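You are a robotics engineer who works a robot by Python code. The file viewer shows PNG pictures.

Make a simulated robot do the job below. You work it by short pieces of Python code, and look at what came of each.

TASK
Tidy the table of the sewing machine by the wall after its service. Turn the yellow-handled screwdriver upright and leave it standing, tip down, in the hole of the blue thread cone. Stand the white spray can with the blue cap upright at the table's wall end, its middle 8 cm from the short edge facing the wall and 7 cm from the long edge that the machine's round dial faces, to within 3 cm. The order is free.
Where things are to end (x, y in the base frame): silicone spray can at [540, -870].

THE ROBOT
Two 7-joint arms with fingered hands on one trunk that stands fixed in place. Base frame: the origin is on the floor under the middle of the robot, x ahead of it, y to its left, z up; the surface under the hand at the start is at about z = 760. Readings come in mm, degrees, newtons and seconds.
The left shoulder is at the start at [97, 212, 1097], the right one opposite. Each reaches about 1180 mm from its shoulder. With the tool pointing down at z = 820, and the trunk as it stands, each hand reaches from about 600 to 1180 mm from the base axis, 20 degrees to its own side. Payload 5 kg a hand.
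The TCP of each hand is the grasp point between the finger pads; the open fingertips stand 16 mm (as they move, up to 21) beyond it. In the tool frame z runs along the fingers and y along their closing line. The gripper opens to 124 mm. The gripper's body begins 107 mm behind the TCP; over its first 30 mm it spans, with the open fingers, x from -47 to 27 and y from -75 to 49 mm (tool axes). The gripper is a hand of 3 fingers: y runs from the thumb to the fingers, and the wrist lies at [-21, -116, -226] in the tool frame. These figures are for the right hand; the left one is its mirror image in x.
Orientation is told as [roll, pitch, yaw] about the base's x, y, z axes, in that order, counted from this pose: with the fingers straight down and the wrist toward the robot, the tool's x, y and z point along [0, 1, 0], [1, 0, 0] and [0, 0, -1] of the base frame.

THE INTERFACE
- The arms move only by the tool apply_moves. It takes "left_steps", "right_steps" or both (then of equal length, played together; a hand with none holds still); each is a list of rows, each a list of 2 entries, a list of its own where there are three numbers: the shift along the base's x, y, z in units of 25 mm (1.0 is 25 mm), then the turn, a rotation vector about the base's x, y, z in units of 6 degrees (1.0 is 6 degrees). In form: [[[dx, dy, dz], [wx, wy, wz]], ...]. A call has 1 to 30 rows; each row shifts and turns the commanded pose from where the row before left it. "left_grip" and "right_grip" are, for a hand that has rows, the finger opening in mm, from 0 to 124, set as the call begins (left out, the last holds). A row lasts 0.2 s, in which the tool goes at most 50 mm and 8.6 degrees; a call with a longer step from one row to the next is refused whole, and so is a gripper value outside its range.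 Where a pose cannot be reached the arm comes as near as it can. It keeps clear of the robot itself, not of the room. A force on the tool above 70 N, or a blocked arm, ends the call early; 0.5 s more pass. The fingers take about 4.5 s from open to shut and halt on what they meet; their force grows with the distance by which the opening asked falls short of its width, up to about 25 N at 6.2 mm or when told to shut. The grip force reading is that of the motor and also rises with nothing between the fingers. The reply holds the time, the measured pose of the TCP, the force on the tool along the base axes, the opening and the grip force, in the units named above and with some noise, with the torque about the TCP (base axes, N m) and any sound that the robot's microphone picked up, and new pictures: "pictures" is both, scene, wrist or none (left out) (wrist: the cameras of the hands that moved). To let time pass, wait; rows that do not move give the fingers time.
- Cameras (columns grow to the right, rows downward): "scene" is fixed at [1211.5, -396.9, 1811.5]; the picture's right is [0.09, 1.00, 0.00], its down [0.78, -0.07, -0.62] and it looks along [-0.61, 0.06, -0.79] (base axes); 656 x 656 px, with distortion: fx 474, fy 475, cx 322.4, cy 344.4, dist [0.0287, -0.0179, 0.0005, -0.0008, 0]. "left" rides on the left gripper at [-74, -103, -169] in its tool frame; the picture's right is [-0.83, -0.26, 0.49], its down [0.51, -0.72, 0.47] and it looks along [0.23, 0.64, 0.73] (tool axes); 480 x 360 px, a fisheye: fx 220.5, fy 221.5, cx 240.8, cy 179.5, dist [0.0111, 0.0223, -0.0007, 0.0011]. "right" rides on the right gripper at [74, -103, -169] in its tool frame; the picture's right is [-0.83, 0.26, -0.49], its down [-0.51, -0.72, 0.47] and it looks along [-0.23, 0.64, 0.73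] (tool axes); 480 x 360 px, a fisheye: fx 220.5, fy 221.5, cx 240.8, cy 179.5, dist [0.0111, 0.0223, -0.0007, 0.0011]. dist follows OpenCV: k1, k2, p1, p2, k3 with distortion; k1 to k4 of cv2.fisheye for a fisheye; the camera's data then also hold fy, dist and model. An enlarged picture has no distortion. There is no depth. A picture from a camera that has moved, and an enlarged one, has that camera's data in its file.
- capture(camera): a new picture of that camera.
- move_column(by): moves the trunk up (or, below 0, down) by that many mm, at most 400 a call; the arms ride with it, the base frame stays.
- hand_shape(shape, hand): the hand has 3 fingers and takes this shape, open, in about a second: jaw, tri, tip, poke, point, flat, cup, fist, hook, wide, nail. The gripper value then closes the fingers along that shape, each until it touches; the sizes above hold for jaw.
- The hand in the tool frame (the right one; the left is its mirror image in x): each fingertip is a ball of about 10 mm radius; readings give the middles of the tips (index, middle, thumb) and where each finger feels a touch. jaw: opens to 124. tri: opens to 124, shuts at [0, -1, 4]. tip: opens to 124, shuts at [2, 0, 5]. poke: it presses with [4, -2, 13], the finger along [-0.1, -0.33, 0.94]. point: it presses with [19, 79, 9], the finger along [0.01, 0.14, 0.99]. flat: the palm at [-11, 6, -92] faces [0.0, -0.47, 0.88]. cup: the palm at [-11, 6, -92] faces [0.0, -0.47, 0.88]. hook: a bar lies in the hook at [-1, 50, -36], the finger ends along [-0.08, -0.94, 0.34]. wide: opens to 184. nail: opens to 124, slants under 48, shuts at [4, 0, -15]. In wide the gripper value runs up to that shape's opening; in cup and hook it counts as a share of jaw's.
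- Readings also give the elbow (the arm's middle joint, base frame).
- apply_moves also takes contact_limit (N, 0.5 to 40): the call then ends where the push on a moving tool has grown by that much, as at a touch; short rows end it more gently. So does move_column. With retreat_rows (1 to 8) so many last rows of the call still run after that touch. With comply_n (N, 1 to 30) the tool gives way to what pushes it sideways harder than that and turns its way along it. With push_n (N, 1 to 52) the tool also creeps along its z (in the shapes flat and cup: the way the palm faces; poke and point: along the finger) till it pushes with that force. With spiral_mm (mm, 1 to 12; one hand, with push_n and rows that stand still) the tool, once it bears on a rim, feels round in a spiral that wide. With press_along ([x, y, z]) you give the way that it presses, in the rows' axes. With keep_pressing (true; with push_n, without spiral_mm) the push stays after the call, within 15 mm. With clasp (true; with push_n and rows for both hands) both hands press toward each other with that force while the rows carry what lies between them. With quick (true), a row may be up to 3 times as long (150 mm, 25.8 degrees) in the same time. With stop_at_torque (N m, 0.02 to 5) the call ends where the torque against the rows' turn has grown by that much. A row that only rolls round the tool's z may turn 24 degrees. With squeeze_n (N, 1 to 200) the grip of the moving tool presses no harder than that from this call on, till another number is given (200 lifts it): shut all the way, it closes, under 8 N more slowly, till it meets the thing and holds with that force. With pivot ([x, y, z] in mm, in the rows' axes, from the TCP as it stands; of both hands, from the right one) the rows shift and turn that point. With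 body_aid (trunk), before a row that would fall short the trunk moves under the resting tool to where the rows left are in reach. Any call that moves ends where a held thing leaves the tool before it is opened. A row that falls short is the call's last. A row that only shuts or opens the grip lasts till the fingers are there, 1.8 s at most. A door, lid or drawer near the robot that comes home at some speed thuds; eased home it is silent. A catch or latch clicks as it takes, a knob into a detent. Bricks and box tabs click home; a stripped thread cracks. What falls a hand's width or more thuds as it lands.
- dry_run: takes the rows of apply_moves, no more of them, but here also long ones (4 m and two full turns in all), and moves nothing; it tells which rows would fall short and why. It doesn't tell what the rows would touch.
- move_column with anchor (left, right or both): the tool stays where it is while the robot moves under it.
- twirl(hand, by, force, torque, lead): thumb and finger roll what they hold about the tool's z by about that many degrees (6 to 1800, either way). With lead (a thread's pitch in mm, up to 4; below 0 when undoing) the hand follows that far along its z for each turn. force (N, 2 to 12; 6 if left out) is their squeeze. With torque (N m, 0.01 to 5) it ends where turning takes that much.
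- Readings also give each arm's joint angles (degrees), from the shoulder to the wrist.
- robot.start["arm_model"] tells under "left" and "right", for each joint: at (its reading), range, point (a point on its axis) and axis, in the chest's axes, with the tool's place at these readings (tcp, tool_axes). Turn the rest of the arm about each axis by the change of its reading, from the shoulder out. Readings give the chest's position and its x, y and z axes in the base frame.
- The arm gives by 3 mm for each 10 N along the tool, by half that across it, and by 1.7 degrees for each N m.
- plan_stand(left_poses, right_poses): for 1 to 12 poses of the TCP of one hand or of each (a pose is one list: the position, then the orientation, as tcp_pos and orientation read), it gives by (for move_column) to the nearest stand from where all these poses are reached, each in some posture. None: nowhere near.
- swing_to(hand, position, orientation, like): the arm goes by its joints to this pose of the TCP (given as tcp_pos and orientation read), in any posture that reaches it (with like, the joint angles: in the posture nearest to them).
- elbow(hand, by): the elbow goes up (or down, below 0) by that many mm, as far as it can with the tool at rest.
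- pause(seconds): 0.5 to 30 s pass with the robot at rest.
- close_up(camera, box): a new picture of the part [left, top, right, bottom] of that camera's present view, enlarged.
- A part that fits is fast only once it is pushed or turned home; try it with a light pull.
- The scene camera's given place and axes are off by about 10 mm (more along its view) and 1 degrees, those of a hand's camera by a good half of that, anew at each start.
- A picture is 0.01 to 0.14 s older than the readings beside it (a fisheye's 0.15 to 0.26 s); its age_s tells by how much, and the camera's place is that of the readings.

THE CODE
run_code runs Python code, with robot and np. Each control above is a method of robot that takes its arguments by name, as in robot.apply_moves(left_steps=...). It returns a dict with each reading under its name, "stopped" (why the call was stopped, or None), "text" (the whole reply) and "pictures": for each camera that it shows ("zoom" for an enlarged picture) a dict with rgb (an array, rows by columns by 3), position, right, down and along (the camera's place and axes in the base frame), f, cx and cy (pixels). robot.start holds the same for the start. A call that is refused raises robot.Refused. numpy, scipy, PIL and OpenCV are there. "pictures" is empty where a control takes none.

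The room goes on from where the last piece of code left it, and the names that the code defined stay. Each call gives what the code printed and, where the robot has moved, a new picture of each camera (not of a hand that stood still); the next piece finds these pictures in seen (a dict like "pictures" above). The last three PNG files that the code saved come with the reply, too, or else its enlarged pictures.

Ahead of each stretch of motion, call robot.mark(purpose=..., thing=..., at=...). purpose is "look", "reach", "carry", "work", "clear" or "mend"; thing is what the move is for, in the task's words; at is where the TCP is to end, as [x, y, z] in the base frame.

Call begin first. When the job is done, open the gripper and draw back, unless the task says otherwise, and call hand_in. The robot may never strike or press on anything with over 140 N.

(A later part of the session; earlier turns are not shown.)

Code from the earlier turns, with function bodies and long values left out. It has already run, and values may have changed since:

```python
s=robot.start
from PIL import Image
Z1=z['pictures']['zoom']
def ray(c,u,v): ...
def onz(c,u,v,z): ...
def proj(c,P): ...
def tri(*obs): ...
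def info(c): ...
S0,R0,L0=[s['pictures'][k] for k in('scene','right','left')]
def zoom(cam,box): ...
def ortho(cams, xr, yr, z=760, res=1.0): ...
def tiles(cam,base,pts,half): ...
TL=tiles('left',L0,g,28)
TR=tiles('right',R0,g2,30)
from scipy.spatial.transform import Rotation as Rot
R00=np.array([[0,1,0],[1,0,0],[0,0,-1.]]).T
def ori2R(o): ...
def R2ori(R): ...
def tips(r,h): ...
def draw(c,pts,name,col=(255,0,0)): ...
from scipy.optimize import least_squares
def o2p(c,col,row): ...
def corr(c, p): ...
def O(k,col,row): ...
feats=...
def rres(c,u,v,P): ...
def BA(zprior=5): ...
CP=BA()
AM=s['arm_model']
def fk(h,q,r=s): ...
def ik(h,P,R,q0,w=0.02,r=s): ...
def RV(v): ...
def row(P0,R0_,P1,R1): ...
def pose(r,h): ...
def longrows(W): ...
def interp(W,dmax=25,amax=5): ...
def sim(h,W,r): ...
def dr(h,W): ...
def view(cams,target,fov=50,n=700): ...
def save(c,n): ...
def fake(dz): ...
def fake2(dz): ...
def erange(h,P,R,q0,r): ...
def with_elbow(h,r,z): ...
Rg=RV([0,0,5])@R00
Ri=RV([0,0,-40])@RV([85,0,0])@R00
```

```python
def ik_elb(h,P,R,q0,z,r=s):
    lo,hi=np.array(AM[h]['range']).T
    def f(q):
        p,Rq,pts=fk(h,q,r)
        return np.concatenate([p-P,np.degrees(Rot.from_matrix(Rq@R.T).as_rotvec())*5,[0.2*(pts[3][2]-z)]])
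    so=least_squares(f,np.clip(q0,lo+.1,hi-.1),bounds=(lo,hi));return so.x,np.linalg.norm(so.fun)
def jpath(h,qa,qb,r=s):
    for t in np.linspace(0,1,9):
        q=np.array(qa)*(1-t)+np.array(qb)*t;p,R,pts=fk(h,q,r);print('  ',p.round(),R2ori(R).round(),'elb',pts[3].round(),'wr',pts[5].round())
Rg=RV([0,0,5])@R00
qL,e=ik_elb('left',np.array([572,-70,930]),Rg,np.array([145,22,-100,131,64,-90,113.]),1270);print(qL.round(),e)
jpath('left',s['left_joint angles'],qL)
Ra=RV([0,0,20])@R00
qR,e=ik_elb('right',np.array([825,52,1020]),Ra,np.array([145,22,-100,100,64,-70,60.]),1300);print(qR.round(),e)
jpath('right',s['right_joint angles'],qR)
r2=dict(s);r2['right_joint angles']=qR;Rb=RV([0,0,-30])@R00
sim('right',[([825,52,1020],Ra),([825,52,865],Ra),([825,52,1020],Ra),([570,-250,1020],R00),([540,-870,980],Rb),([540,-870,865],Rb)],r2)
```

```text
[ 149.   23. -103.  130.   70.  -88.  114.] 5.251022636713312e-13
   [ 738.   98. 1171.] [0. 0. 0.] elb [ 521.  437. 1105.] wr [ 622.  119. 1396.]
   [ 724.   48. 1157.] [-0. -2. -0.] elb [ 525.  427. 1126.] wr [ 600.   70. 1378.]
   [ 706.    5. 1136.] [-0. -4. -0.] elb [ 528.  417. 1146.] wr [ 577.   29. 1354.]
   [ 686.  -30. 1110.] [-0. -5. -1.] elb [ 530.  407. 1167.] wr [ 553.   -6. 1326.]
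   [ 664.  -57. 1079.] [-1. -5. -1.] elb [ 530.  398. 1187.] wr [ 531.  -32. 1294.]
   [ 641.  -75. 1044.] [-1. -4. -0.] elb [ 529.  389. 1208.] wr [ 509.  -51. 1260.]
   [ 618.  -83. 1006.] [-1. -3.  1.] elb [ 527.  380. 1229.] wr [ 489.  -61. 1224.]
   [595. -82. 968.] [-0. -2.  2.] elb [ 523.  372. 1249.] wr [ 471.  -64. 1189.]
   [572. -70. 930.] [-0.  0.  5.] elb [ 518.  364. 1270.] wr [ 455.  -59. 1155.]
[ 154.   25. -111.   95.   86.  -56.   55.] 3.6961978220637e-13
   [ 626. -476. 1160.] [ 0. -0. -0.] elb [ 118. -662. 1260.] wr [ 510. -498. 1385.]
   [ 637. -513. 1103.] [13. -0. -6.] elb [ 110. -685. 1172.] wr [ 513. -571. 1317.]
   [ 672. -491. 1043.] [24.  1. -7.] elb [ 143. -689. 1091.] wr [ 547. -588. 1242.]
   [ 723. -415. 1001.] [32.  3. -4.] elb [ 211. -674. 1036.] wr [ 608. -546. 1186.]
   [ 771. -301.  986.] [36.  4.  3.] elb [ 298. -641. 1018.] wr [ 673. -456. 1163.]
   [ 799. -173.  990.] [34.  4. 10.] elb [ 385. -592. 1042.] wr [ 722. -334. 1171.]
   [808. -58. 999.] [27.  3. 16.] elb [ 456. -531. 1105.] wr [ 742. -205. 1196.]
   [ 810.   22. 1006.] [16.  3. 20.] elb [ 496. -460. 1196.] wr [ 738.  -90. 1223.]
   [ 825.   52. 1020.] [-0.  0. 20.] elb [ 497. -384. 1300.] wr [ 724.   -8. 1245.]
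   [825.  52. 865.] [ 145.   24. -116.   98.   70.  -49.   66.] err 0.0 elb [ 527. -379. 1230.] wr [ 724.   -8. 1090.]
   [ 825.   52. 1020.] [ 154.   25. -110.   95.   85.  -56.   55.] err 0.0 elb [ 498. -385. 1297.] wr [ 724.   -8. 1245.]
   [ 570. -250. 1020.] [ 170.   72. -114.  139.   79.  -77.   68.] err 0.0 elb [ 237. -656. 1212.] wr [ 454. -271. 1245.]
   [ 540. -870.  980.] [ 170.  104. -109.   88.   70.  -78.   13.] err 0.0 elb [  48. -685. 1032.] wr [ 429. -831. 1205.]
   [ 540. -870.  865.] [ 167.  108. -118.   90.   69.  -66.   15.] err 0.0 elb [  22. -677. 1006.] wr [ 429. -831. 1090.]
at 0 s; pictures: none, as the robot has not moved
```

```python
robot.mark(purpose='reach',thing='yellow-handled screwdriver',at=[572,-70,786])
r=robot.swing_to(hand='left',position=[572,-70,930],orientation=[0,0,5],like=qL.tolist())
def show(r,h): print(r['stopped'],{k.replace(h+'_',''):v for k,v in r.items() if k.startswith(h) or k in('t','chest position','sound')})
print(r['text'])
r1=r
L1=robot.capture(camera='left')['pictures']['left']
TL1=tiles('left',L1,[(x,y,770) for x in (520,580,660,740) for y in (40,-40,-120,-200,-280)],30)
Image.fromarray(ortho([corr(c,CP['L']) for c in [L1]+TL1],(450,750),(-350,100),res=.4)).save('a.png')
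Image.fromarray(ortho([corr(c,CP['L']) for c in [L0]+TL],(450,750),(-350,100),res=.4)).save('b.png')
Image.fromarray(ortho([corr(c,CP['R']) for c in [R0]+TR],(450,750),(-350,100),res=.4)).save('c.png')
```

```text
t: 2.4
left_tcp_pos: [571.1, -69.8, 930.5]
left_orientation: [0.1, -0.2, 4.7]
left_force: [0.3, -0.6, -0.5]
left_moment: [0.0, 0.02, 0.01]
left_width: 123.4
left_grip_force: 0.1
left_shape: jaw
left_fingertips: [[-9.0, 71.2, 4.2], [15.4, 70.6, 5.0], [0.2, -71.7, 1.9]]
left_joint angles: [146.1, 23.4, -100.2, 130.6, 68.4, -90.2, 112.9]
left_elbow: [525.4, 368.9, 1248.1]
right_tcp_pos: [624.6, -476.7, 1160.9]
right_orientation: [0.1, 0.0, 0.1]
right_force: [0.6, -0.4, 0.0]
right_moment: [-0.01, -0.02, -0.02]
right_width: 123.8
right_grip_force: 0.0
right_shape: jaw
right_fingertips: [[9.5, 70.6, 3.4], [-15.8, 72.2, 4.8], [-0.5, -71.6, 1.7]]
right_joint angles: [40.6, 108.4, 19.0, 111.4, 99.9, -71.2, 27.7]
right_elbow: [115.7, -660.5, 1260.9]
trunk travel left (down, up): [-287.0, 277.0]
chest position: [79.9, -0.7, 1109.1]
chest axes: [[0.8127, 0.0, -0.5827], [0.0, 1.0, 0.0], [0.5827, 0.0, 0.8127]]
at 2 s; pictures: scene, left, a.png, b.png, c.png
```

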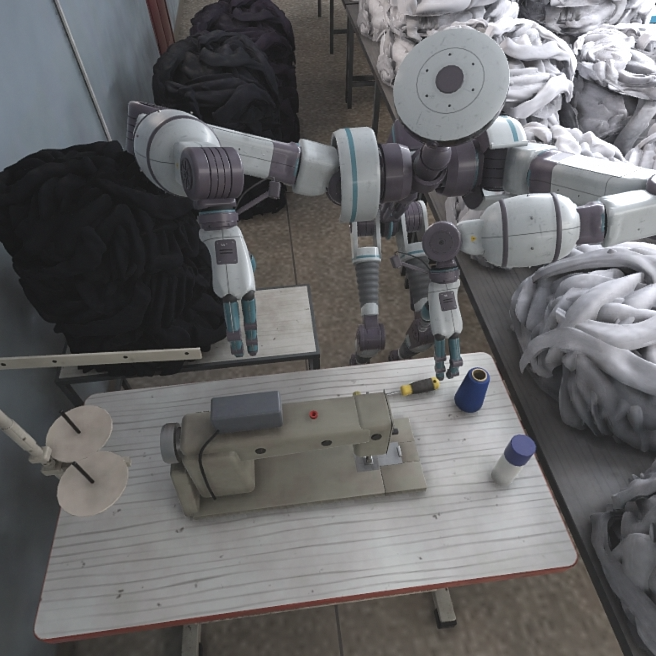

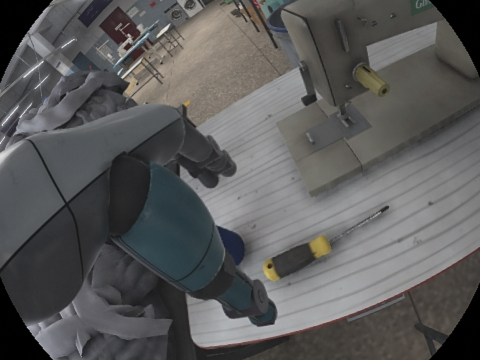

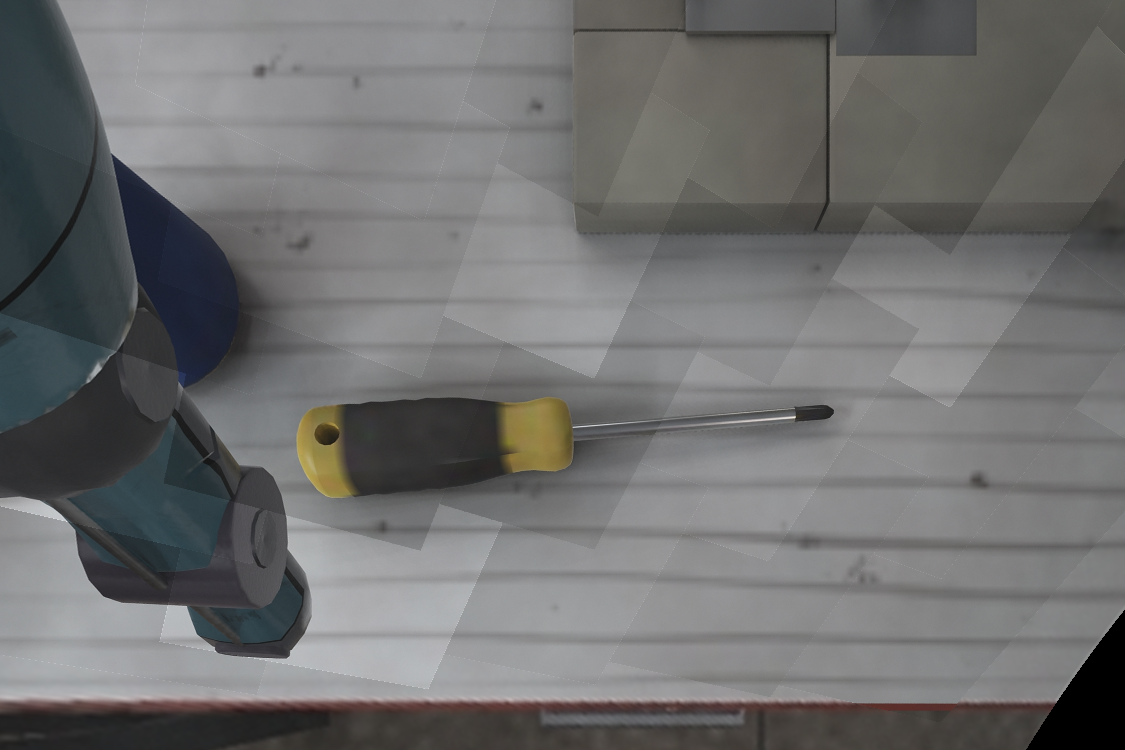

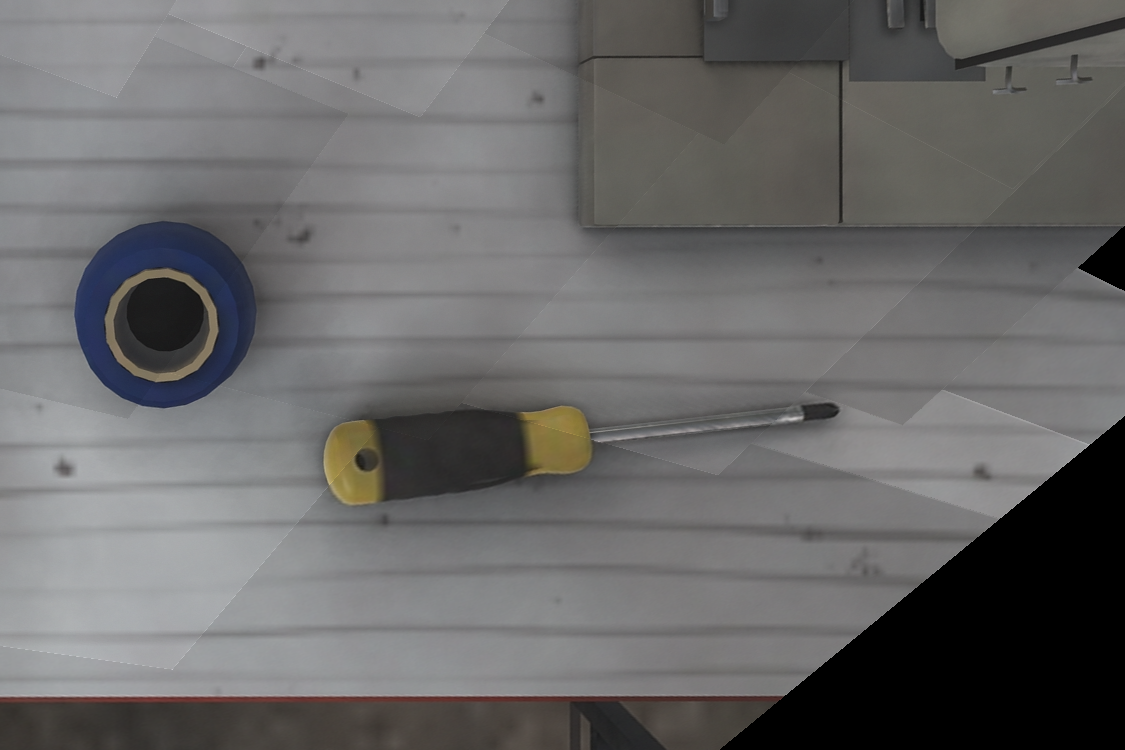

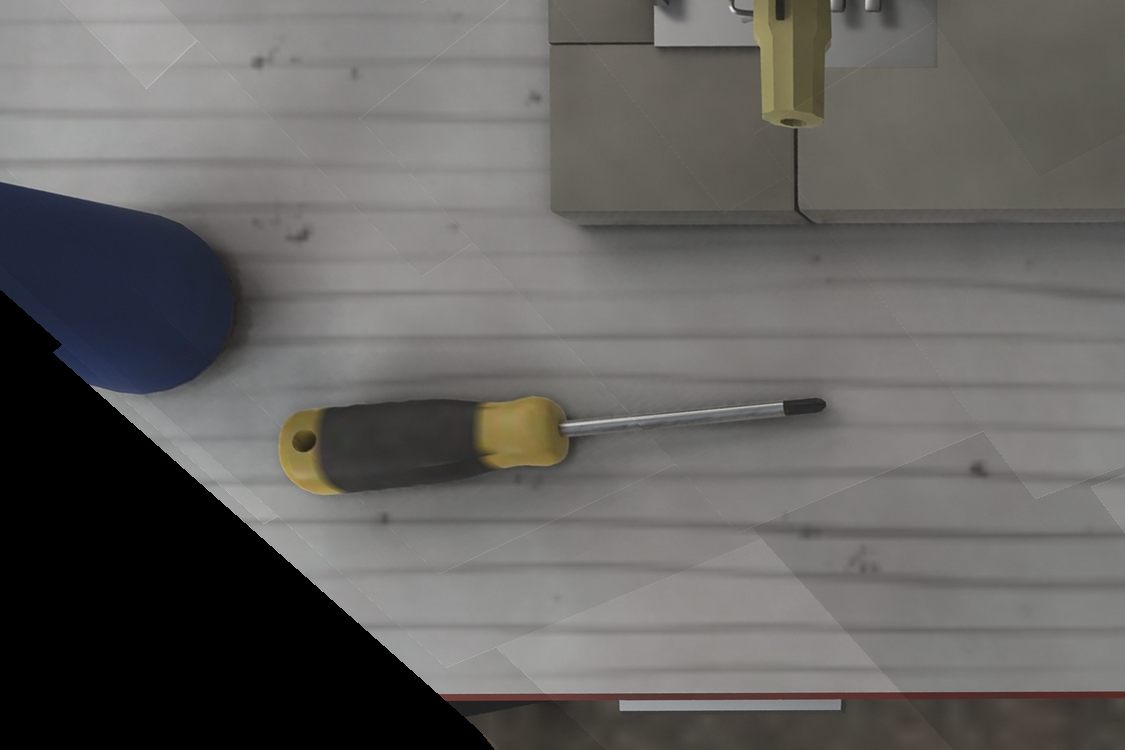

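```python
CP0=dict(CP)
def O2(k,c,col,row_):
    return (k,c)+tuple(proj(corr(c,CP0[k]),[750-.4*row_,100-.4*col,760]))
def three(a,b,c): return [O2('L',L1,*a),O2('L',L0,*b),O2('R',R0,*c)]
feats['G']=('t',three((261,71),(260,63),(258,63))+[O('S',205,386)])
feats['F']=('t',three((303,243),(304,235),(302,235))+[O('S',222,453)])
feats['D']=('t',three((979,480),(982,471),(978,469))+[O('S',496,539)])
feats['M']=('t',three((357,82),(357,74),(354,73)))
feats['N']=('t',three((536,105),(537,98),(534,97)))
feats['P']=('t',three((382,527),(385,520),(384,518)))
feats['Q']=('t',three((817,268),(819,260),(816,259)))
feats['sdhole']=('f',three((326.5,434),(367,460),(304,440.5))+[O('S',237,559)])
feats['sdtip']=('f',three((834,412),(840,409),(826,404)))
feats['sdblack']=('f',three((795,414),(803,412.5),(784,408)))
feats['sdcol']=('f',three((572,434),(589,437),(561,429)))
feats['bed1']=('f',three((976,55),(985,80),(936,67)))
feats['bed2']=('f',three((574,30),(594,57),(549,43)))
CP=BA()
ZS6=zoom('scene',[400,305,510,415]);draw(corr(ZS6,CP['S']),tips(r1,'left'),'a.png')
```

```text
{'S': array([  0.28,   0.32,   1.85,   0.75,   0.95, -11.74]), 'L': array([-1.500e-01, -1.000e-02,  1.800e-01, -2.610e+00,  1.220e+00,
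        1.922e+01]), 'R': array([-0.38,  0.26,  0.32, -1.63, -0.32, -3.91])} table 757.6 2.7 cost 30.02938354046136
A [ 974.2 -177.7  757.6] [2.3 2.  2.7] [0.3, 0.4, 0.4]
B [1007.6 -408.4  757.6] [2.2 2.2 2.7] [0.1, 0.4, 0.5]
C [ 895.7 -124.6  757.6] [2.3 2.1 2.7] [0.6, 0.6]
D [ 557.3 -291.2  757.6] [2.3 1.8 2.7] [0.5, 0.2, 1.0, 0.6]
E [ 519.3 -245.9  757.6] [2.3 1.9 2.7] [0.7, 0.7, 1.2]
F [653.7 -19.  757.6] [2.3 2.  2.7] [0.1, 0.2, 0.5, 0.9]
G [722.7  -2.5 757.6] [2.3 2.  2.7] [0.3, 0.7, 0.4, 0.8]
H [801.9  96.5 757.6] [2.5 2.2 2.7] [0.5, 0.6]
J [ 495.6 -780.7  757.6] [2.8 3.6 2.7] [2.4, 2.5]
K [ 651.  -764.9  757.6] [4.6 2.8 2.7] [4.2, 3.9]
cone [622.7  36.3 884.6] [2.4 2.  2.8] [0.3, 0.6, 0.9]
can [825.   53.1 917.6] [2.2 2.  2.7] [0.4, 0.6, 0.6]
sdhole [567.5 -40.4 789.9] [2.3 2.  2.9] [0.9, 0.5, 0.6, 1.0]
red [ 746.6 -370.5 1003.8] [2.  1.7 2.6] [0.5, 0.5]
sdtip [ 583.3 -231.5  763. ] [2.2 1.8 3.2] [0.5, 0.2, 0.6]
sdcol [ 573.3 -129.   770.2] [2.9 2.6 5.9] [1.3, 0.8, 0.5]
plate_far [ 787.4 -221.2  999.5] [2.  1.8 2.5] [0.5, 0.9, 1.6]
plate_near [ 704.6 -221.5  999.8] [2.  1.7 2.5] [0.3, 0.5, 0.5]
box [ 775.3 -432.7 1044.7] [7.2 6.  9.9] [1.3, 1.3]
pinbase [ 701.6 -841.9  960.2] [2.7 2.8 3.2] [1.1, 1.1]
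pintop [ 701.9 -842.8 1043. ] [2.7 2.6 3. ] [0.1, 0.1]
M [718.2 -41.  757.6] [2.3 2.  2.7] [0.4, 0.2, 0.2]
N [ 708.3 -113.2  757.6] [2.3 1.9 2.7] [0.3, 0.2, 0.1]
P [539.1 -51.1 757.6] [2.4 2.  2.7] [0.8, 0.4, 0.6]
Q [ 642.6 -226.1  757.6] [2.2 1.8 2.7] [0.2, 0.1, 0.2]
sdblack [ 581.9 -215.6  765.4] [2.2 1.8 3.2] [0.5, 0.4, 0.3]
bed1 [ 711.4 -280.1  780.1] [2.2 1.9 3.1] [0.7, 0.3, 0.5]
bed2 [ 721.7 -129.8  779.2] [2.3 1.9 3. ] [0.1, 0.3, 0.2]
[np.float64(1.5), np.float64(1.2), np.float64(1.3), np.float64(1.0), np.float64(2.8)]
at 2 s; pictures: a.png
```

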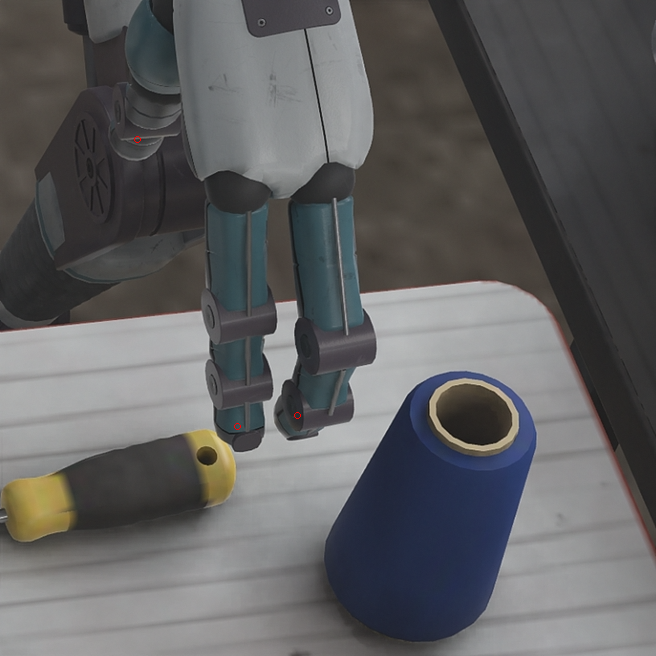

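```python
from scipy.interpolate import PchipInterpolator
from scipy.spatial.transform import Slerp
from scipy.ndimage import gaussian_filter1d
def path(W,v=38,w=6.5,n=None,blend=35):
    # flowing path through waypoints with rounded corners and eased ends
    Ps=np.array([p for p,_ in W],float);Rs=Rot.from_matrix([R for _,R in W])
    seg=np.maximum(np.linalg.norm(np.diff(Ps,axis=0),axis=1)/v,np.degrees((Rs[1:]*Rs[:-1].inv()).magnitude())/w)+1e-6
    T=np.r_[0,np.cumsum(seg)];N=600;tt=np.linspace(0,T[-1],N)
    P=np.stack([np.interp(tt,T,Ps[:,i]) for i in range(3)],1);Q=Slerp(T,Rs)(tt).as_quat()
    for i in range(1,N):
        if Q[i]@Q[i-1]<0:Q[i]*=-1
    X=np.c_[P,Q];sg=min(blend/v/T[-1]*N,N/5)
    Xp=np.r_[2*X[0]-X[:0:-1],X,2*X[-1]-X[-2::-1]];X=gaussian_filter1d(Xp,sg,axis=0)[N-1:2*N-1]
    if n is None:n=int(np.ceil(T[-1]+2.2))
    k=np.arange(n);sp=np.minimum(1,np.minimum(k+.75,n-k-.25)/2.75);u=np.r_[0,np.cumsum(sp)]/sp.sum()*T[-1]
    Y=np.stack([np.interp(u,tt,X[:,i]) for i in range(7)],1)
    return [(y[:3],Rot.from_quat(y[3:]).as_matrix()) for y in Y]
Rg=RV([0,0,5.5])@R00
pp=path([pose(r1,'left'),([568.3,-72,850],Rg),([568.3,-72,784],Rg)],n=11)
r=robot.apply_moves(left_steps=longrows(pp),left_grip=56);show(r,'left');r2=r
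ZS7=zoom('scene',[385,335,495,445]);draw(corr(ZS7,CP['S']),tips(r,'left'),'a.png')
L2=robot.capture(camera='left')['pictures']['left']
V=view([corr(c,CP['L']) for c in [L2]+tiles('left',L2,[(570,-60,775),(570,-130,775),(580,-200,775)],50)],[570,-110,775],70);draw(V,tips(r,'left'),'b.png')
```

```text
None {'t': 5.1, 'tcp_pos': [570.2, -72.1, 783.1], 'orientation': [0.0, 0.0, 5.8], 'force': [0.5, -0.1, -0.7], 'moment': [0.01, 0.05, 0.02], 'width': 55.3, 'grip_force': 0.1, 'shape': 'jaw', 'fingertips': [[-8.8, 38.3, 4.9], [14.7, 36.6, 5.1], [0.1, -39.4, 3.1]], 'joint angles': [134.8, 19.8, -111.1, 129.6, 52.2, -88.6, 121.0], 'elbow': [554.9, 345.7, 1156.6], "left joints allow a turn about the tool's z of": [80.0, -60.0], 'chest position': [79.8, -0.8, 1109.6]}
at 5 s; pictures: scene, left, a.png, b.png
```

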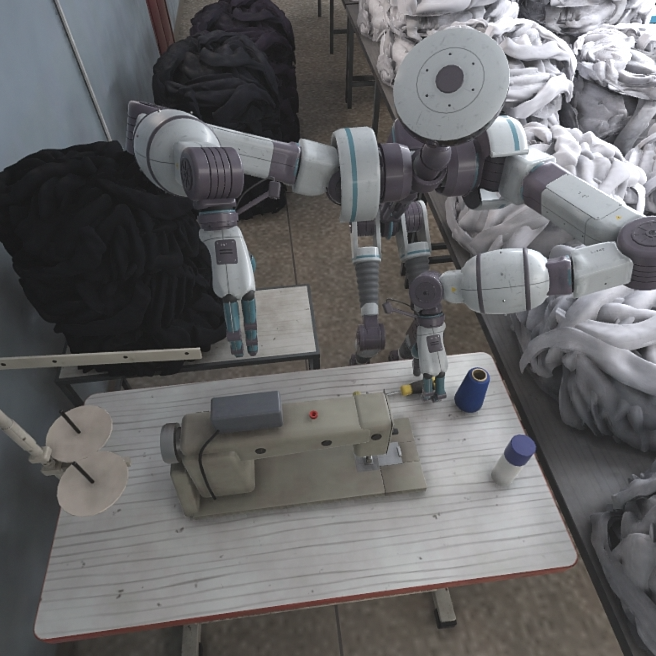

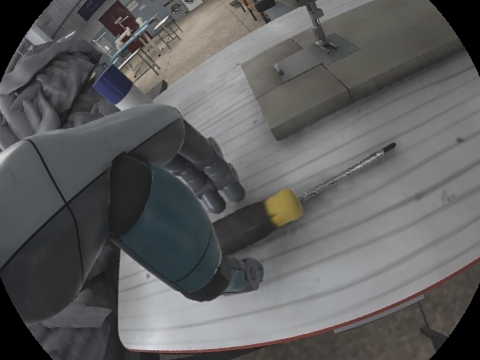

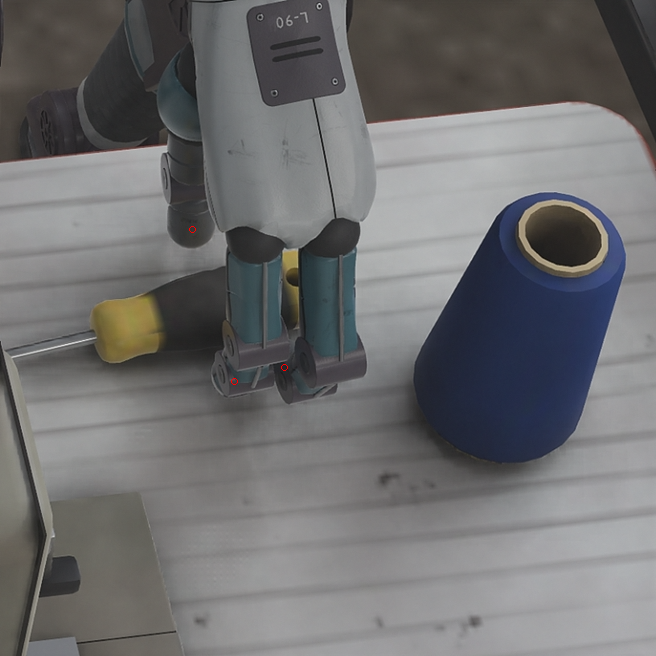

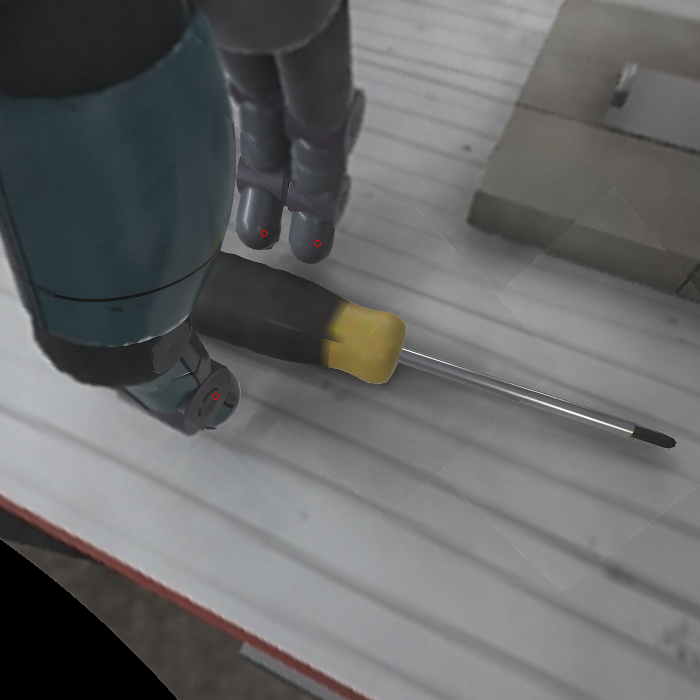

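```python
def back(Vw,k,c,u,v):
    o,d=ray(Vw,u,v);return (k,c)+tuple(proj(corr(c,CP[k]),o+200*d))
feats['sdtip'][1].append(back(V,'L',L2,677,443));feats['sdblack'][1].append(back(V,'L',L2,634,432));feats['sdcol'][1].append(back(V,'L',L2,401,355))
CP=BA()
robot.mark(purpose='reach',thing='yellow-handled screwdriver',at=[569,-72,779])
r=robot.apply_moves(left_steps=[[[-1.2/25,0,-4/25],[0,0,0]]]+[[[0,0,0],[0,0,0]]]*6,left_grip=0);show(r,'left');r3=r
def lookL(tg,fov=70,pts=None,half=50):
    L=robot.capture(camera='left')['pictures']['left']
    return view([corr(c,CP['L']) for c in [L]+tiles('left',L,pts or [tg],half)],tg,fov)
ZS7=zoom('scene',[385,335,495,445]);draw(corr(ZS7,CP['S']),tips(r,'left'),'a.png')
V=lookL([570,-110,775],70,[(570,-60,775),(570,-130,775),(580,-200,775)]);draw(V,tips(r,'left'),'b.png')
```

```text
{'S': array([  0.25,   0.33,   1.89,   0.68,   0.38, -11.71]), 'L': array([-5.00e-02,  1.00e-02,  1.60e-01, -2.51e+00,  1.12e+00,  1.93e+01]), 'R': array([-0.41,  0.34,  0.34, -1.99, -1.01, -3.96])} table 758.3 2.6 cost 38.52600160207488
A [ 974.7 -178.3  758.3] [2.3 2.  2.6] [0.4, 0.5, 0.3]
B [1007.9 -409.   758.3] [2.2 2.2 2.6] [0.3, 0.6, 0.4]
C [ 896.2 -125.3  758.3] [2.3 2.  2.6] [0.6, 0.6]
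D [ 557.8 -291.4  758.3] [2.3 1.8 2.6] [0.8, 0.2, 1.1, 0.6]
E [ 520.  -246.1  758.3] [2.4 1.9 2.6] [0.7, 0.9, 1.3]
F [654.4 -19.6 758.3] [2.3 2.  2.6] [0.4, 0.2, 0.4, 1.0]
G [723.3  -3.2 758.3] [2.3 2.  2.6] [0.3, 0.7, 0.4, 0.7]
H [802.7  95.7 758.3] [2.5 2.2 2.6] [0.5, 0.5]
J [ 495.7 -780.5  758.3] [2.9 3.5 2.6] [2.4, 2.4]
K [ 651.1 -765.   758.3] [4.6 2.8 2.6] [4.2, 3.8]
cone [623.5  35.8 885.1] [2.4 2.  2.8] [0.3, 0.6, 0.8]
can [825.6  52.5 918. ] [2.2 2.  2.7] [0.4, 0.6, 0.5]
sdhole [568.3 -40.8 790.3] [2.4 2.  2.9] [0.7, 0.5, 0.6, 1.0]
red [ 746.9 -370.5 1004.4] [2.1 1.7 2.6] [0.4, 0.4]
sdtip [ 584.3 -231.5  765.8] [2.3 1.9 3.3] [1.8, 0.4, 0.7, 3.9]
sdcol [ 574.4 -129.2  773.6] [2.9 2.4 5.5] [2.2, 0.2, 1.4, 2.4]
plate_far [ 787.7 -221.5 1000.1] [2.  1.8 2.5] [0.5, 0.8, 1.6]
plate_near [ 704.9 -221.7 1000.3] [2.  1.7 2.5] [0.3, 0.4, 0.4]
box [ 775.5 -432.7 1045.2] [7.3 6.  9.9] [1.1, 1.1]
pinbase [ 701.6 -841.8  960.9] [2.8 2.9 3.2] [1.1, 1.2]
pintop [ 701.8 -842.6 1043.7] [2.7 2.7 3. ] [0.0, 0.0]
M [718.8 -41.6 758.3] [2.3 2.  2.6] [0.5, 0.2, 0.3]
N [ 708.9 -113.7  758.3] [2.3 1.9 2.6] [0.3, 0.1, 0.2]
P [539.9 -51.5 758.3] [2.4 2.  2.6] [0.7, 0.2, 0.6]
Q [ 643.1 -226.5  758.3] [2.2 1.8 2.6] [0.5, 0.1, 0.3]
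sdblack [ 582.9 -215.8  768. ] [2.3 1.8 3.2] [1.7, 0.4, 0.5, 2.2]
bed1 [ 711.9 -280.4  780.8] [2.3 1.9 3.1] [0.9, 0.4, 0.6]
bed2 [ 722.3 -130.3  779.7] [2.3 1.9 2.9] [0.2, 0.2, 0.3]
[np.float64(1.6), np.float64(1.4), np.float64(1.5), np.float64(1.2), np.float64(2.6)]
None {'t': 7.0, 'tcp_pos': [566.6, -72.0, 780.9], 'orientation': [0.0, 0.0, 5.9], 'force': [0.4, -1.3, 0.6], 'mean force': [0.44, -0.04, 0.18], 'moment': [-0.04, -0.01, 0.04], 'width': 25.2, 'grip_force': 25.1, 'shape': 'jaw', 'fingertips': [[-8.8, 22.8, 5.0], [15.2, 21.9, 4.9], [-0.3, -23.9, 3.5]], 'touch': [[-8.9, 16.3, 3.9], [15.2, 14.8, 3.5], [1.4, -17.4, 5.3]], 'joint angles': [134.4, 19.7, -111.3, 129.7, 51.7, -88.7, 121.3], 'elbow': [553.0, 339.5, 1156.4], "left joints allow a turn about the tool's z of": [80.0, -60.0], 'chest position': [79.9, -0.7, 1109.6]}
at 7 s; pictures: scene, left, a.png, b.png
```

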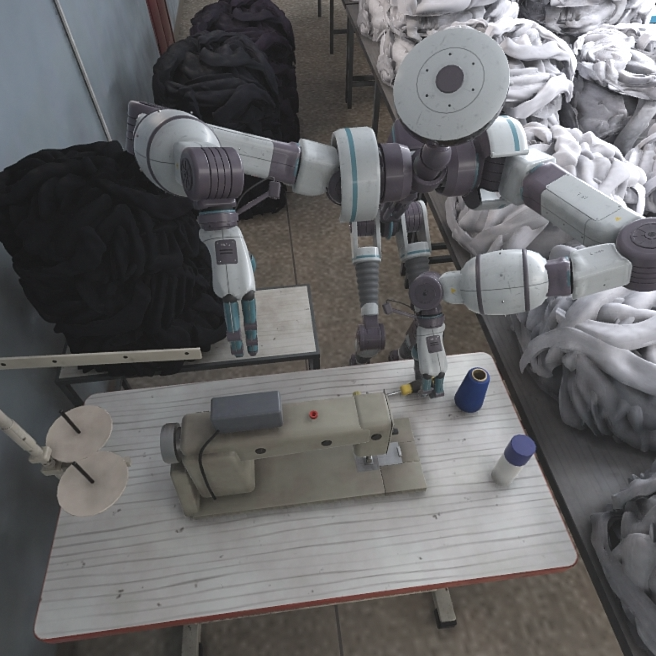

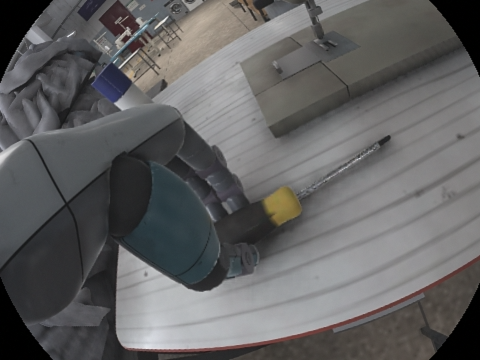

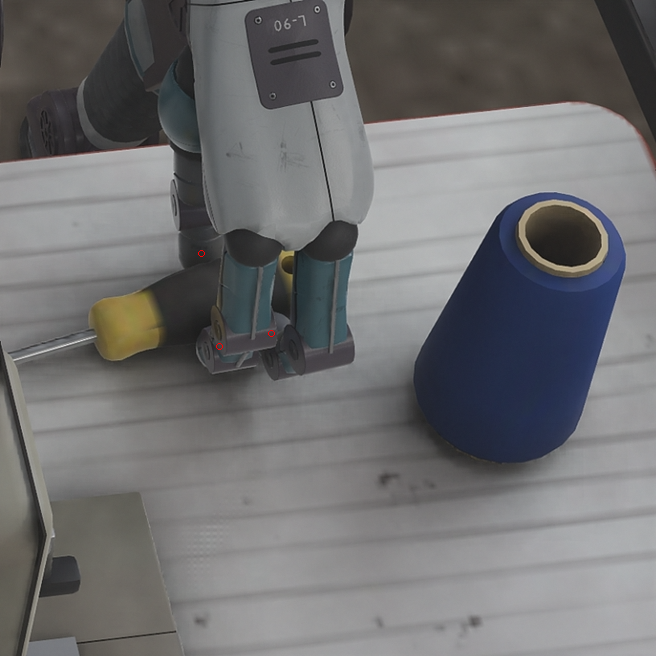

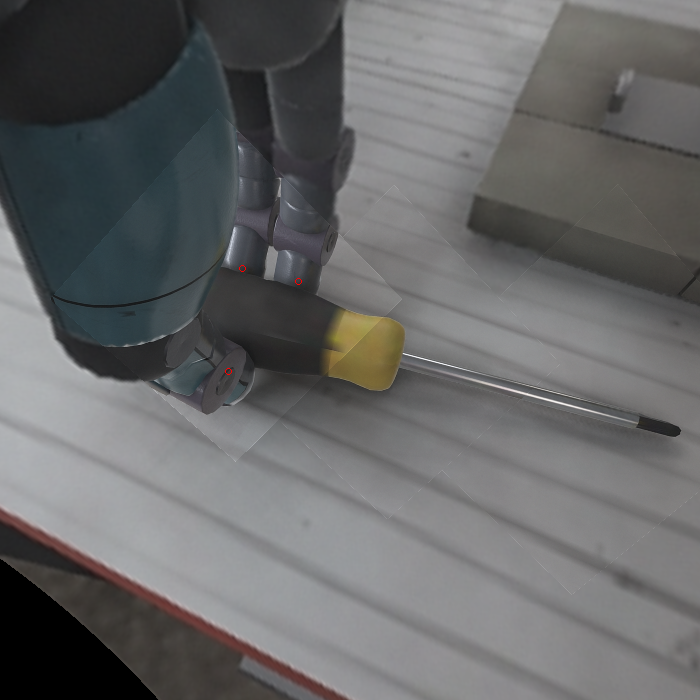

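```python
P,R=pose(r3,'left')
tipw=onz(V,681,432,763.5);colw=onz(V,402,359,772)
tip_t=R.T@(tipw-P);col_t=R.T@(colw-P);print(tip_t,col_t)
g_t=np.array([0,-0.8,4.5])
def upright(Rn,ax_t):
    a=Rn@ax_t/np.linalg.norm(ax_t);v=np.cross(a,[0,0,-1.]);return Rot.from_rotvec(v/np.linalg.norm(v)*np.arcsin(np.linalg.norm(v))).as_matrix()@Rn
cone=np.array([623.5,35.8,885.])
for yaw in (-35,-42,-50):
    Ri=upright(RV([0,0,yaw])@RV([90,0,0])@R00,tip_t-g_t)
    Pi=cone+[0,0,25]-Ri@tip_t
    Rm=Slerp([0,1],Rot.from_matrix([R,Ri]))(0.72).as_matrix()
    W=[(P,R),(P+[0,0,70],R),([598,-35,1055],Rm),(Pi,Ri)]
    pp=path(W,v=30,w=6)
    print(yaw,Pi.round(),len(pp),dr('left',pp+[(Pi-[0,0,140],Ri)]))
    if yaw==-42:
        ppk=pp;Pik=Pi;Rik=Ri
        for p,Rr in pp: print(p.round(),'tip',(p+Rr@tip_t).round(),'cam',(p+Rr@[-74,-103,-169]).round(),'wr',(p+Rr@[21,-116,-226]).round())
        sim('left',W+[(Pi-[0,0,140],Ri)],r3)
```

```text
[-161.22418193   10.39484389   17.4       ] [-57.34908729   3.47690589   8.9       ]
-35 [ 622.   32. 1072.] 22 every row is in reach
-42 [ 621.   32. 1072.] 22 every row is in reach
[567. -72. 781.] tip [ 594. -231.  764.] cam [ 472. -156.  950.] wr [ 449.  -63. 1007.]
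[567. -72. 789.] tip [ 593. -231.  771.] cam [ 472. -156.  958.] wr [ 449.  -63. 1015.]
[567. -72. 807.] tip [ 593. -231.  789.] cam [ 471. -157.  975.] wr [ 449.  -64. 1033.]
[567. -71. 834.] tip [ 592. -230.  813.] cam [ 470. -158. 1000.] wr [ 448.  -66. 1059.]
[569. -70. 857.] tip [ 591. -228.  829.] cam [ 467. -162. 1018.] wr [ 447.  -72. 1081.]
[571. -67. 877.] tip [ 588. -224.  838.] cam [ 463. -167. 1028.] wr [ 444.  -81. 1097.]
[573. -64. 895.] tip [ 585. -218.  843.] cam [ 458. -172. 1035.] wr [ 440.  -92. 1110.]
[576. -61. 912.] tip [ 582. -210.  847.] cam [ 452. -175. 1039.] wr [ 436. -102. 1121.]
[579. -58. 929.] tip [ 580. -200.  851.] cam [ 446. -177. 1042.] wr [ 431. -110. 1130.]
[581. -55. 946.] tip [ 579. -190.  856.] cam [ 441. -178. 1045.] wr [ 426. -118. 1138.]
[584. -52. 964.] tip [ 579. -178.  861.] cam [ 436. -176. 1048.] wr [ 421. -125. 1145.]
[587. -48. 981.] tip [ 579. -164.  867.] cam [ 431. -174. 1050.] wr [ 416. -130. 1151.]
[589. -45. 998.] tip [ 580. -150.  874.] cam [ 426. -169. 1052.] wr [ 410. -134. 1157.]
[ 592.  -42. 1015.] tip [ 581. -135.  882.] cam [ 423. -162. 1054.] wr [ 405. -137. 1161.]
[ 595.  -38. 1031.] tip [ 584. -118.  891.] cam [ 419. -154. 1055.] wr [ 400. -137. 1163.]
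[ 598.  -32. 1045.] tip [587. -99. 897.] cam [ 417. -141. 1054.] wr [ 396. -133. 1163.]
[ 602.  -23. 1055.] tip [593. -75. 902.] cam [ 417. -124. 1049.] wr [ 393. -124. 1158.]
[ 607.  -10. 1061.] tip [599. -48. 903.] cam [ 417. -102. 1042.] wr [ 390. -111. 1150.]
[ 612.    4. 1065.] tip [607. -20. 904.] cam [ 419.  -77. 1034.] wr [ 389.  -95. 1139.]
[ 617.   19. 1069.] tip [615.   9. 907.] cam [ 422.  -51. 1026.] wr [ 388.  -76. 1129.]
[ 620.   28. 1071.] tip [621.  28. 909.] cam [ 424.  -33. 1021.] wr [ 387.  -64. 1122.]
[ 621.   32. 1072.] tip [624.  36. 910.] cam [ 425.  -26. 1019.] wr [ 387.  -58. 1119.]
   [567. -72. 851.] [ 140.   21. -106.  131.   60.  -90.  118.] err 0.0 elb [ 543.  352. 1200.] wr [ 449.  -63. 1076.]
   [ 598.  -35. 1055.] [ 167.    6. -111.  129.   64. -104.   66.] err 0.0 elb [ 462.  231. 1408.] wr [ 394. -136. 1169.]
   [ 621.   32. 1072.] [ 170.   10. -122.  138.   45. -105.   48.] err 0.0 elb [ 450.  264. 1418.] wr [ 388.  -58. 1120.]
   [621.  32. 932.] [ 156.    1. -132.  136.   36. -113.   60.] err 0.0 elb [ 522.  195. 1318.] wr [388. -58. 980.]
-50 [ 621.   32. 1072.] 23 every row is in reach
at 7 s; pictures: scene
```

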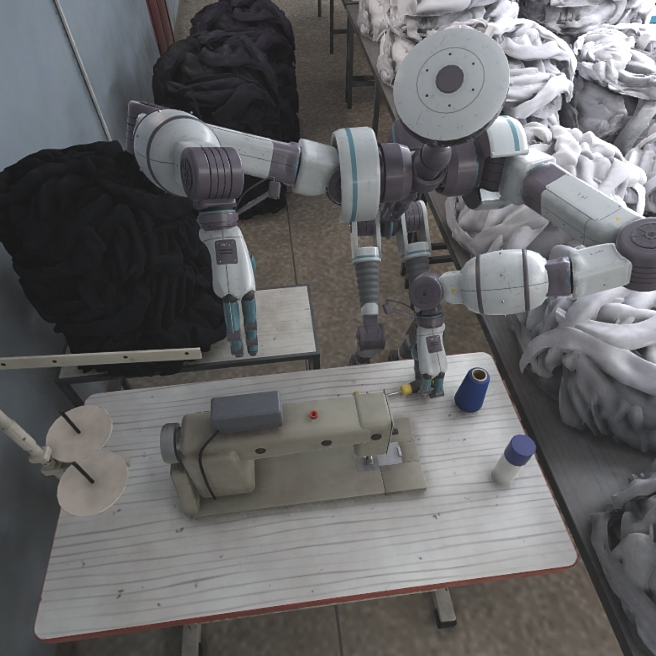

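```python
Ri=upright(RV([0,0,-40])@RV([90,0,0])@R00,tip_t-g_t)
Pi=cone+[0,0,28]-Ri@tip_t
Rm=Slerp([0,1],Rot.from_matrix([R,Ri]))(0.72).as_matrix()
pp=path([(P,R),(P+[0,0,70],R),([600,-35,1064],Rm),(Pi,Ri)],v=30,w=6)
t=dr('left',pp);print(t)
if t.startswith('every'):
    robot.mark(purpose='carry',thing='yellow-handled screwdriver',at=[621,32,930])
    r=robot.apply_moves(left_steps=longrows(pp));show(r,'left');r4=r
    print(Pi,R2ori(Ri))
    P,R=pose(r,'left')
    ZS8=corr(zoom('scene',[450,290,570,410]),CP['S']);draw(ZS8,[P+R@tip_t,P+R@col_t,cone],'a.png')
    V4=lookL(cone+[0,0,70],55,[cone,cone+[0,0,70],cone+[0,0,140]],45);draw(V4,[P+R@tip_t,P+R@col_t,cone],'b.png')
```

```text
every row is in reach
None {'t': 11.6, 'tcp_pos': [623.2, 32.5, 1072.8], 'orientation': [85.5, 4.1, -40.1], 'force': [0.8, -0.4, -1.7], 'moment': [0.0, -0.01, 0.0], 'width': 25.1, 'grip_force': 25.2, 'shape': 'jaw', 'fingertips': [[-8.6, 22.1, 4.6], [16.4, 22.7, 4.3], [1.2, -23.9, 4.0]], 'touch': [[-8.2, 16.0, 4.1], [15.2, 15.8, 3.5], [1.5, -16.6, 5.1]], 'joint angles': [163.0, 13.1, -116.2, 136.9, 42.7, -111.9, 42.2], 'elbow': [482.6, 285.9, 1371.9], "left joints allow a turn about the tool's z of": [150.0, -10.0], 'chest position': [80.1, -0.4, 1109.4]}
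[ 621.23608771   31.84108539 1075.42921939] [ 85.42534939   3.95942971 -40.1582127 ]
at 12 s; pictures: scene, left, a.png, b.png
```

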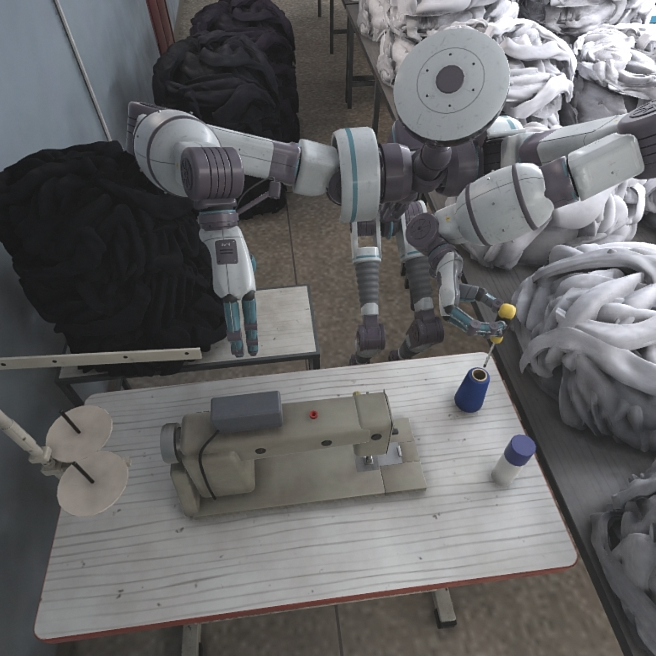

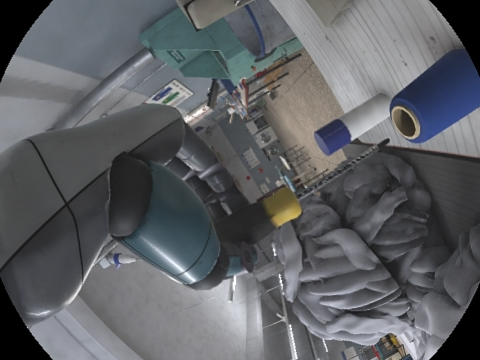

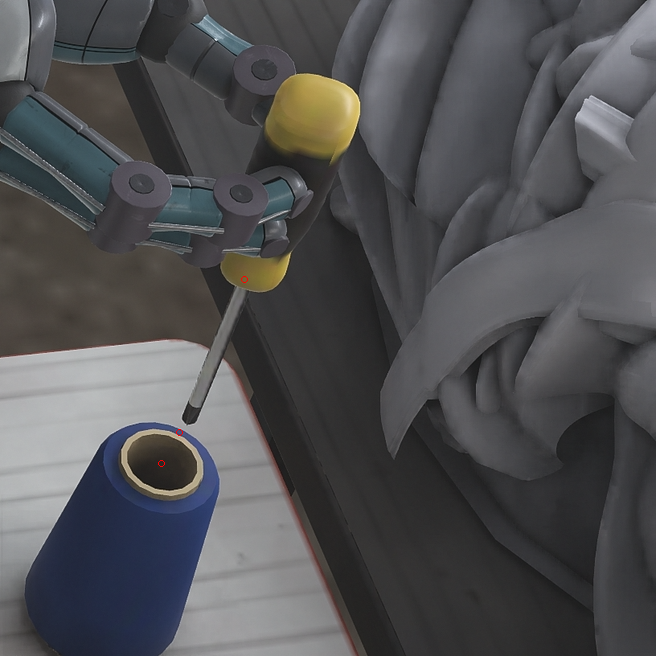

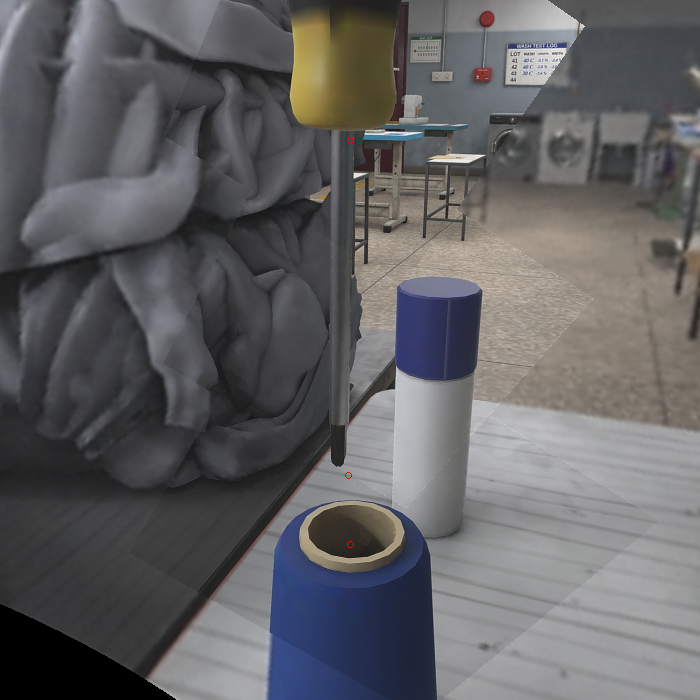

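```python
tp=tri((ZS8,188,424),(V4,338,466));hl=tri((ZS8,161.5,464),(V4,352,533));print(tp,hl)
print('black',tri((ZS8,194,407),(V4,338.5,425)))
# shaft direction from the two image lines
def plane(c,a,b): return np.cross(ray(c,*a)[1],ray(c,*b)[1])
d=np.cross(plane(ZS8,(194,407),(241,290)),plane(V4,(338.5,425),(342.5,132)));d/=np.linalg.norm(d);d*=np.sign(d[2]);print(d)
print('hole dia',np.linalg.norm(onz(V4,308,533,hl[0][2])-onz(V4,396,533,hl[0][2])))
print('collar',(398-290)/V4['f']*((tp[0]+[0,0,112]-V4['position'])@V4['along']))
print('can top',tri((corr(Z1,CP['S']),530,398),(V4,440,287)))
```

```text
(array([623.9,  40. , 914.2]), [0.0, 0.0]) (array([625.5,  35.2, 888. ]), [0.7, 0.7])
black (array([624.7,  39.4, 928.3]), [0.8, 0.8])
[ 0.00125168 -0.01905631  0.99981763]
hole dia 29.71314629357814
collar 28.500120469640684
can top (array([826.6,  52.4, 919.9]), [0.5, 0.5])
at 12 s; pictures: none, as the robot has not moved
```

```python
P,R=pose(r4,'left');R2=RV([-1.0,0,0])@R
pp=path([(P,R),(P+[1,-1.8,-22],R2),(P+[1,-1.8,-112],R2)],n=8,blend=8)
robot.mark(purpose='carry',thing='yellow-handled screwdriver',at=[624,31,930])
r=robot.apply_moves(left_steps=longrows(pp));show(r,'left');r5=r
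ZS9=corr(zoom('scene',[435,330,525,420]),CP['S']);save(ZS9,'a.png')
V5=lookL(cone+[0,0,20],45,[cone,cone+[0,0,50]],50);save(V5,'b.png')
```

```text
None {'t': 13.5, 'tcp_pos': [622.6, 30.1, 962.9], 'orientation': [84.5, 3.3, -40.1], 'force': [-0.5, 0.4, 0.0], 'moment': [0.03, -0.04, -0.03], 'width': 24.3, 'grip_force': 25.5, 'shape': 'jaw', 'fingertips': [[-8.6, 22.1, 4.6], [16.0, 22.1, 3.9], [0.2, -24.3, 4.6]], 'touch': [[-7.9, 15.9, 4.0], [15.1, 14.6, 3.4], [1.6, -16.9, 4.7]], 'joint angles': [154.6, 5.9, -126.1, 135.6, 36.7, -115.3, 54.3], 'elbow': [524.4, 232.0, 1312.3], "left joints allow a turn about the tool's z of": [180.0, -30.0], 'chest position': [80.8, -0.2, 1110.0]}
at 14 s; pictures: scene, left, a.png, b.png
```

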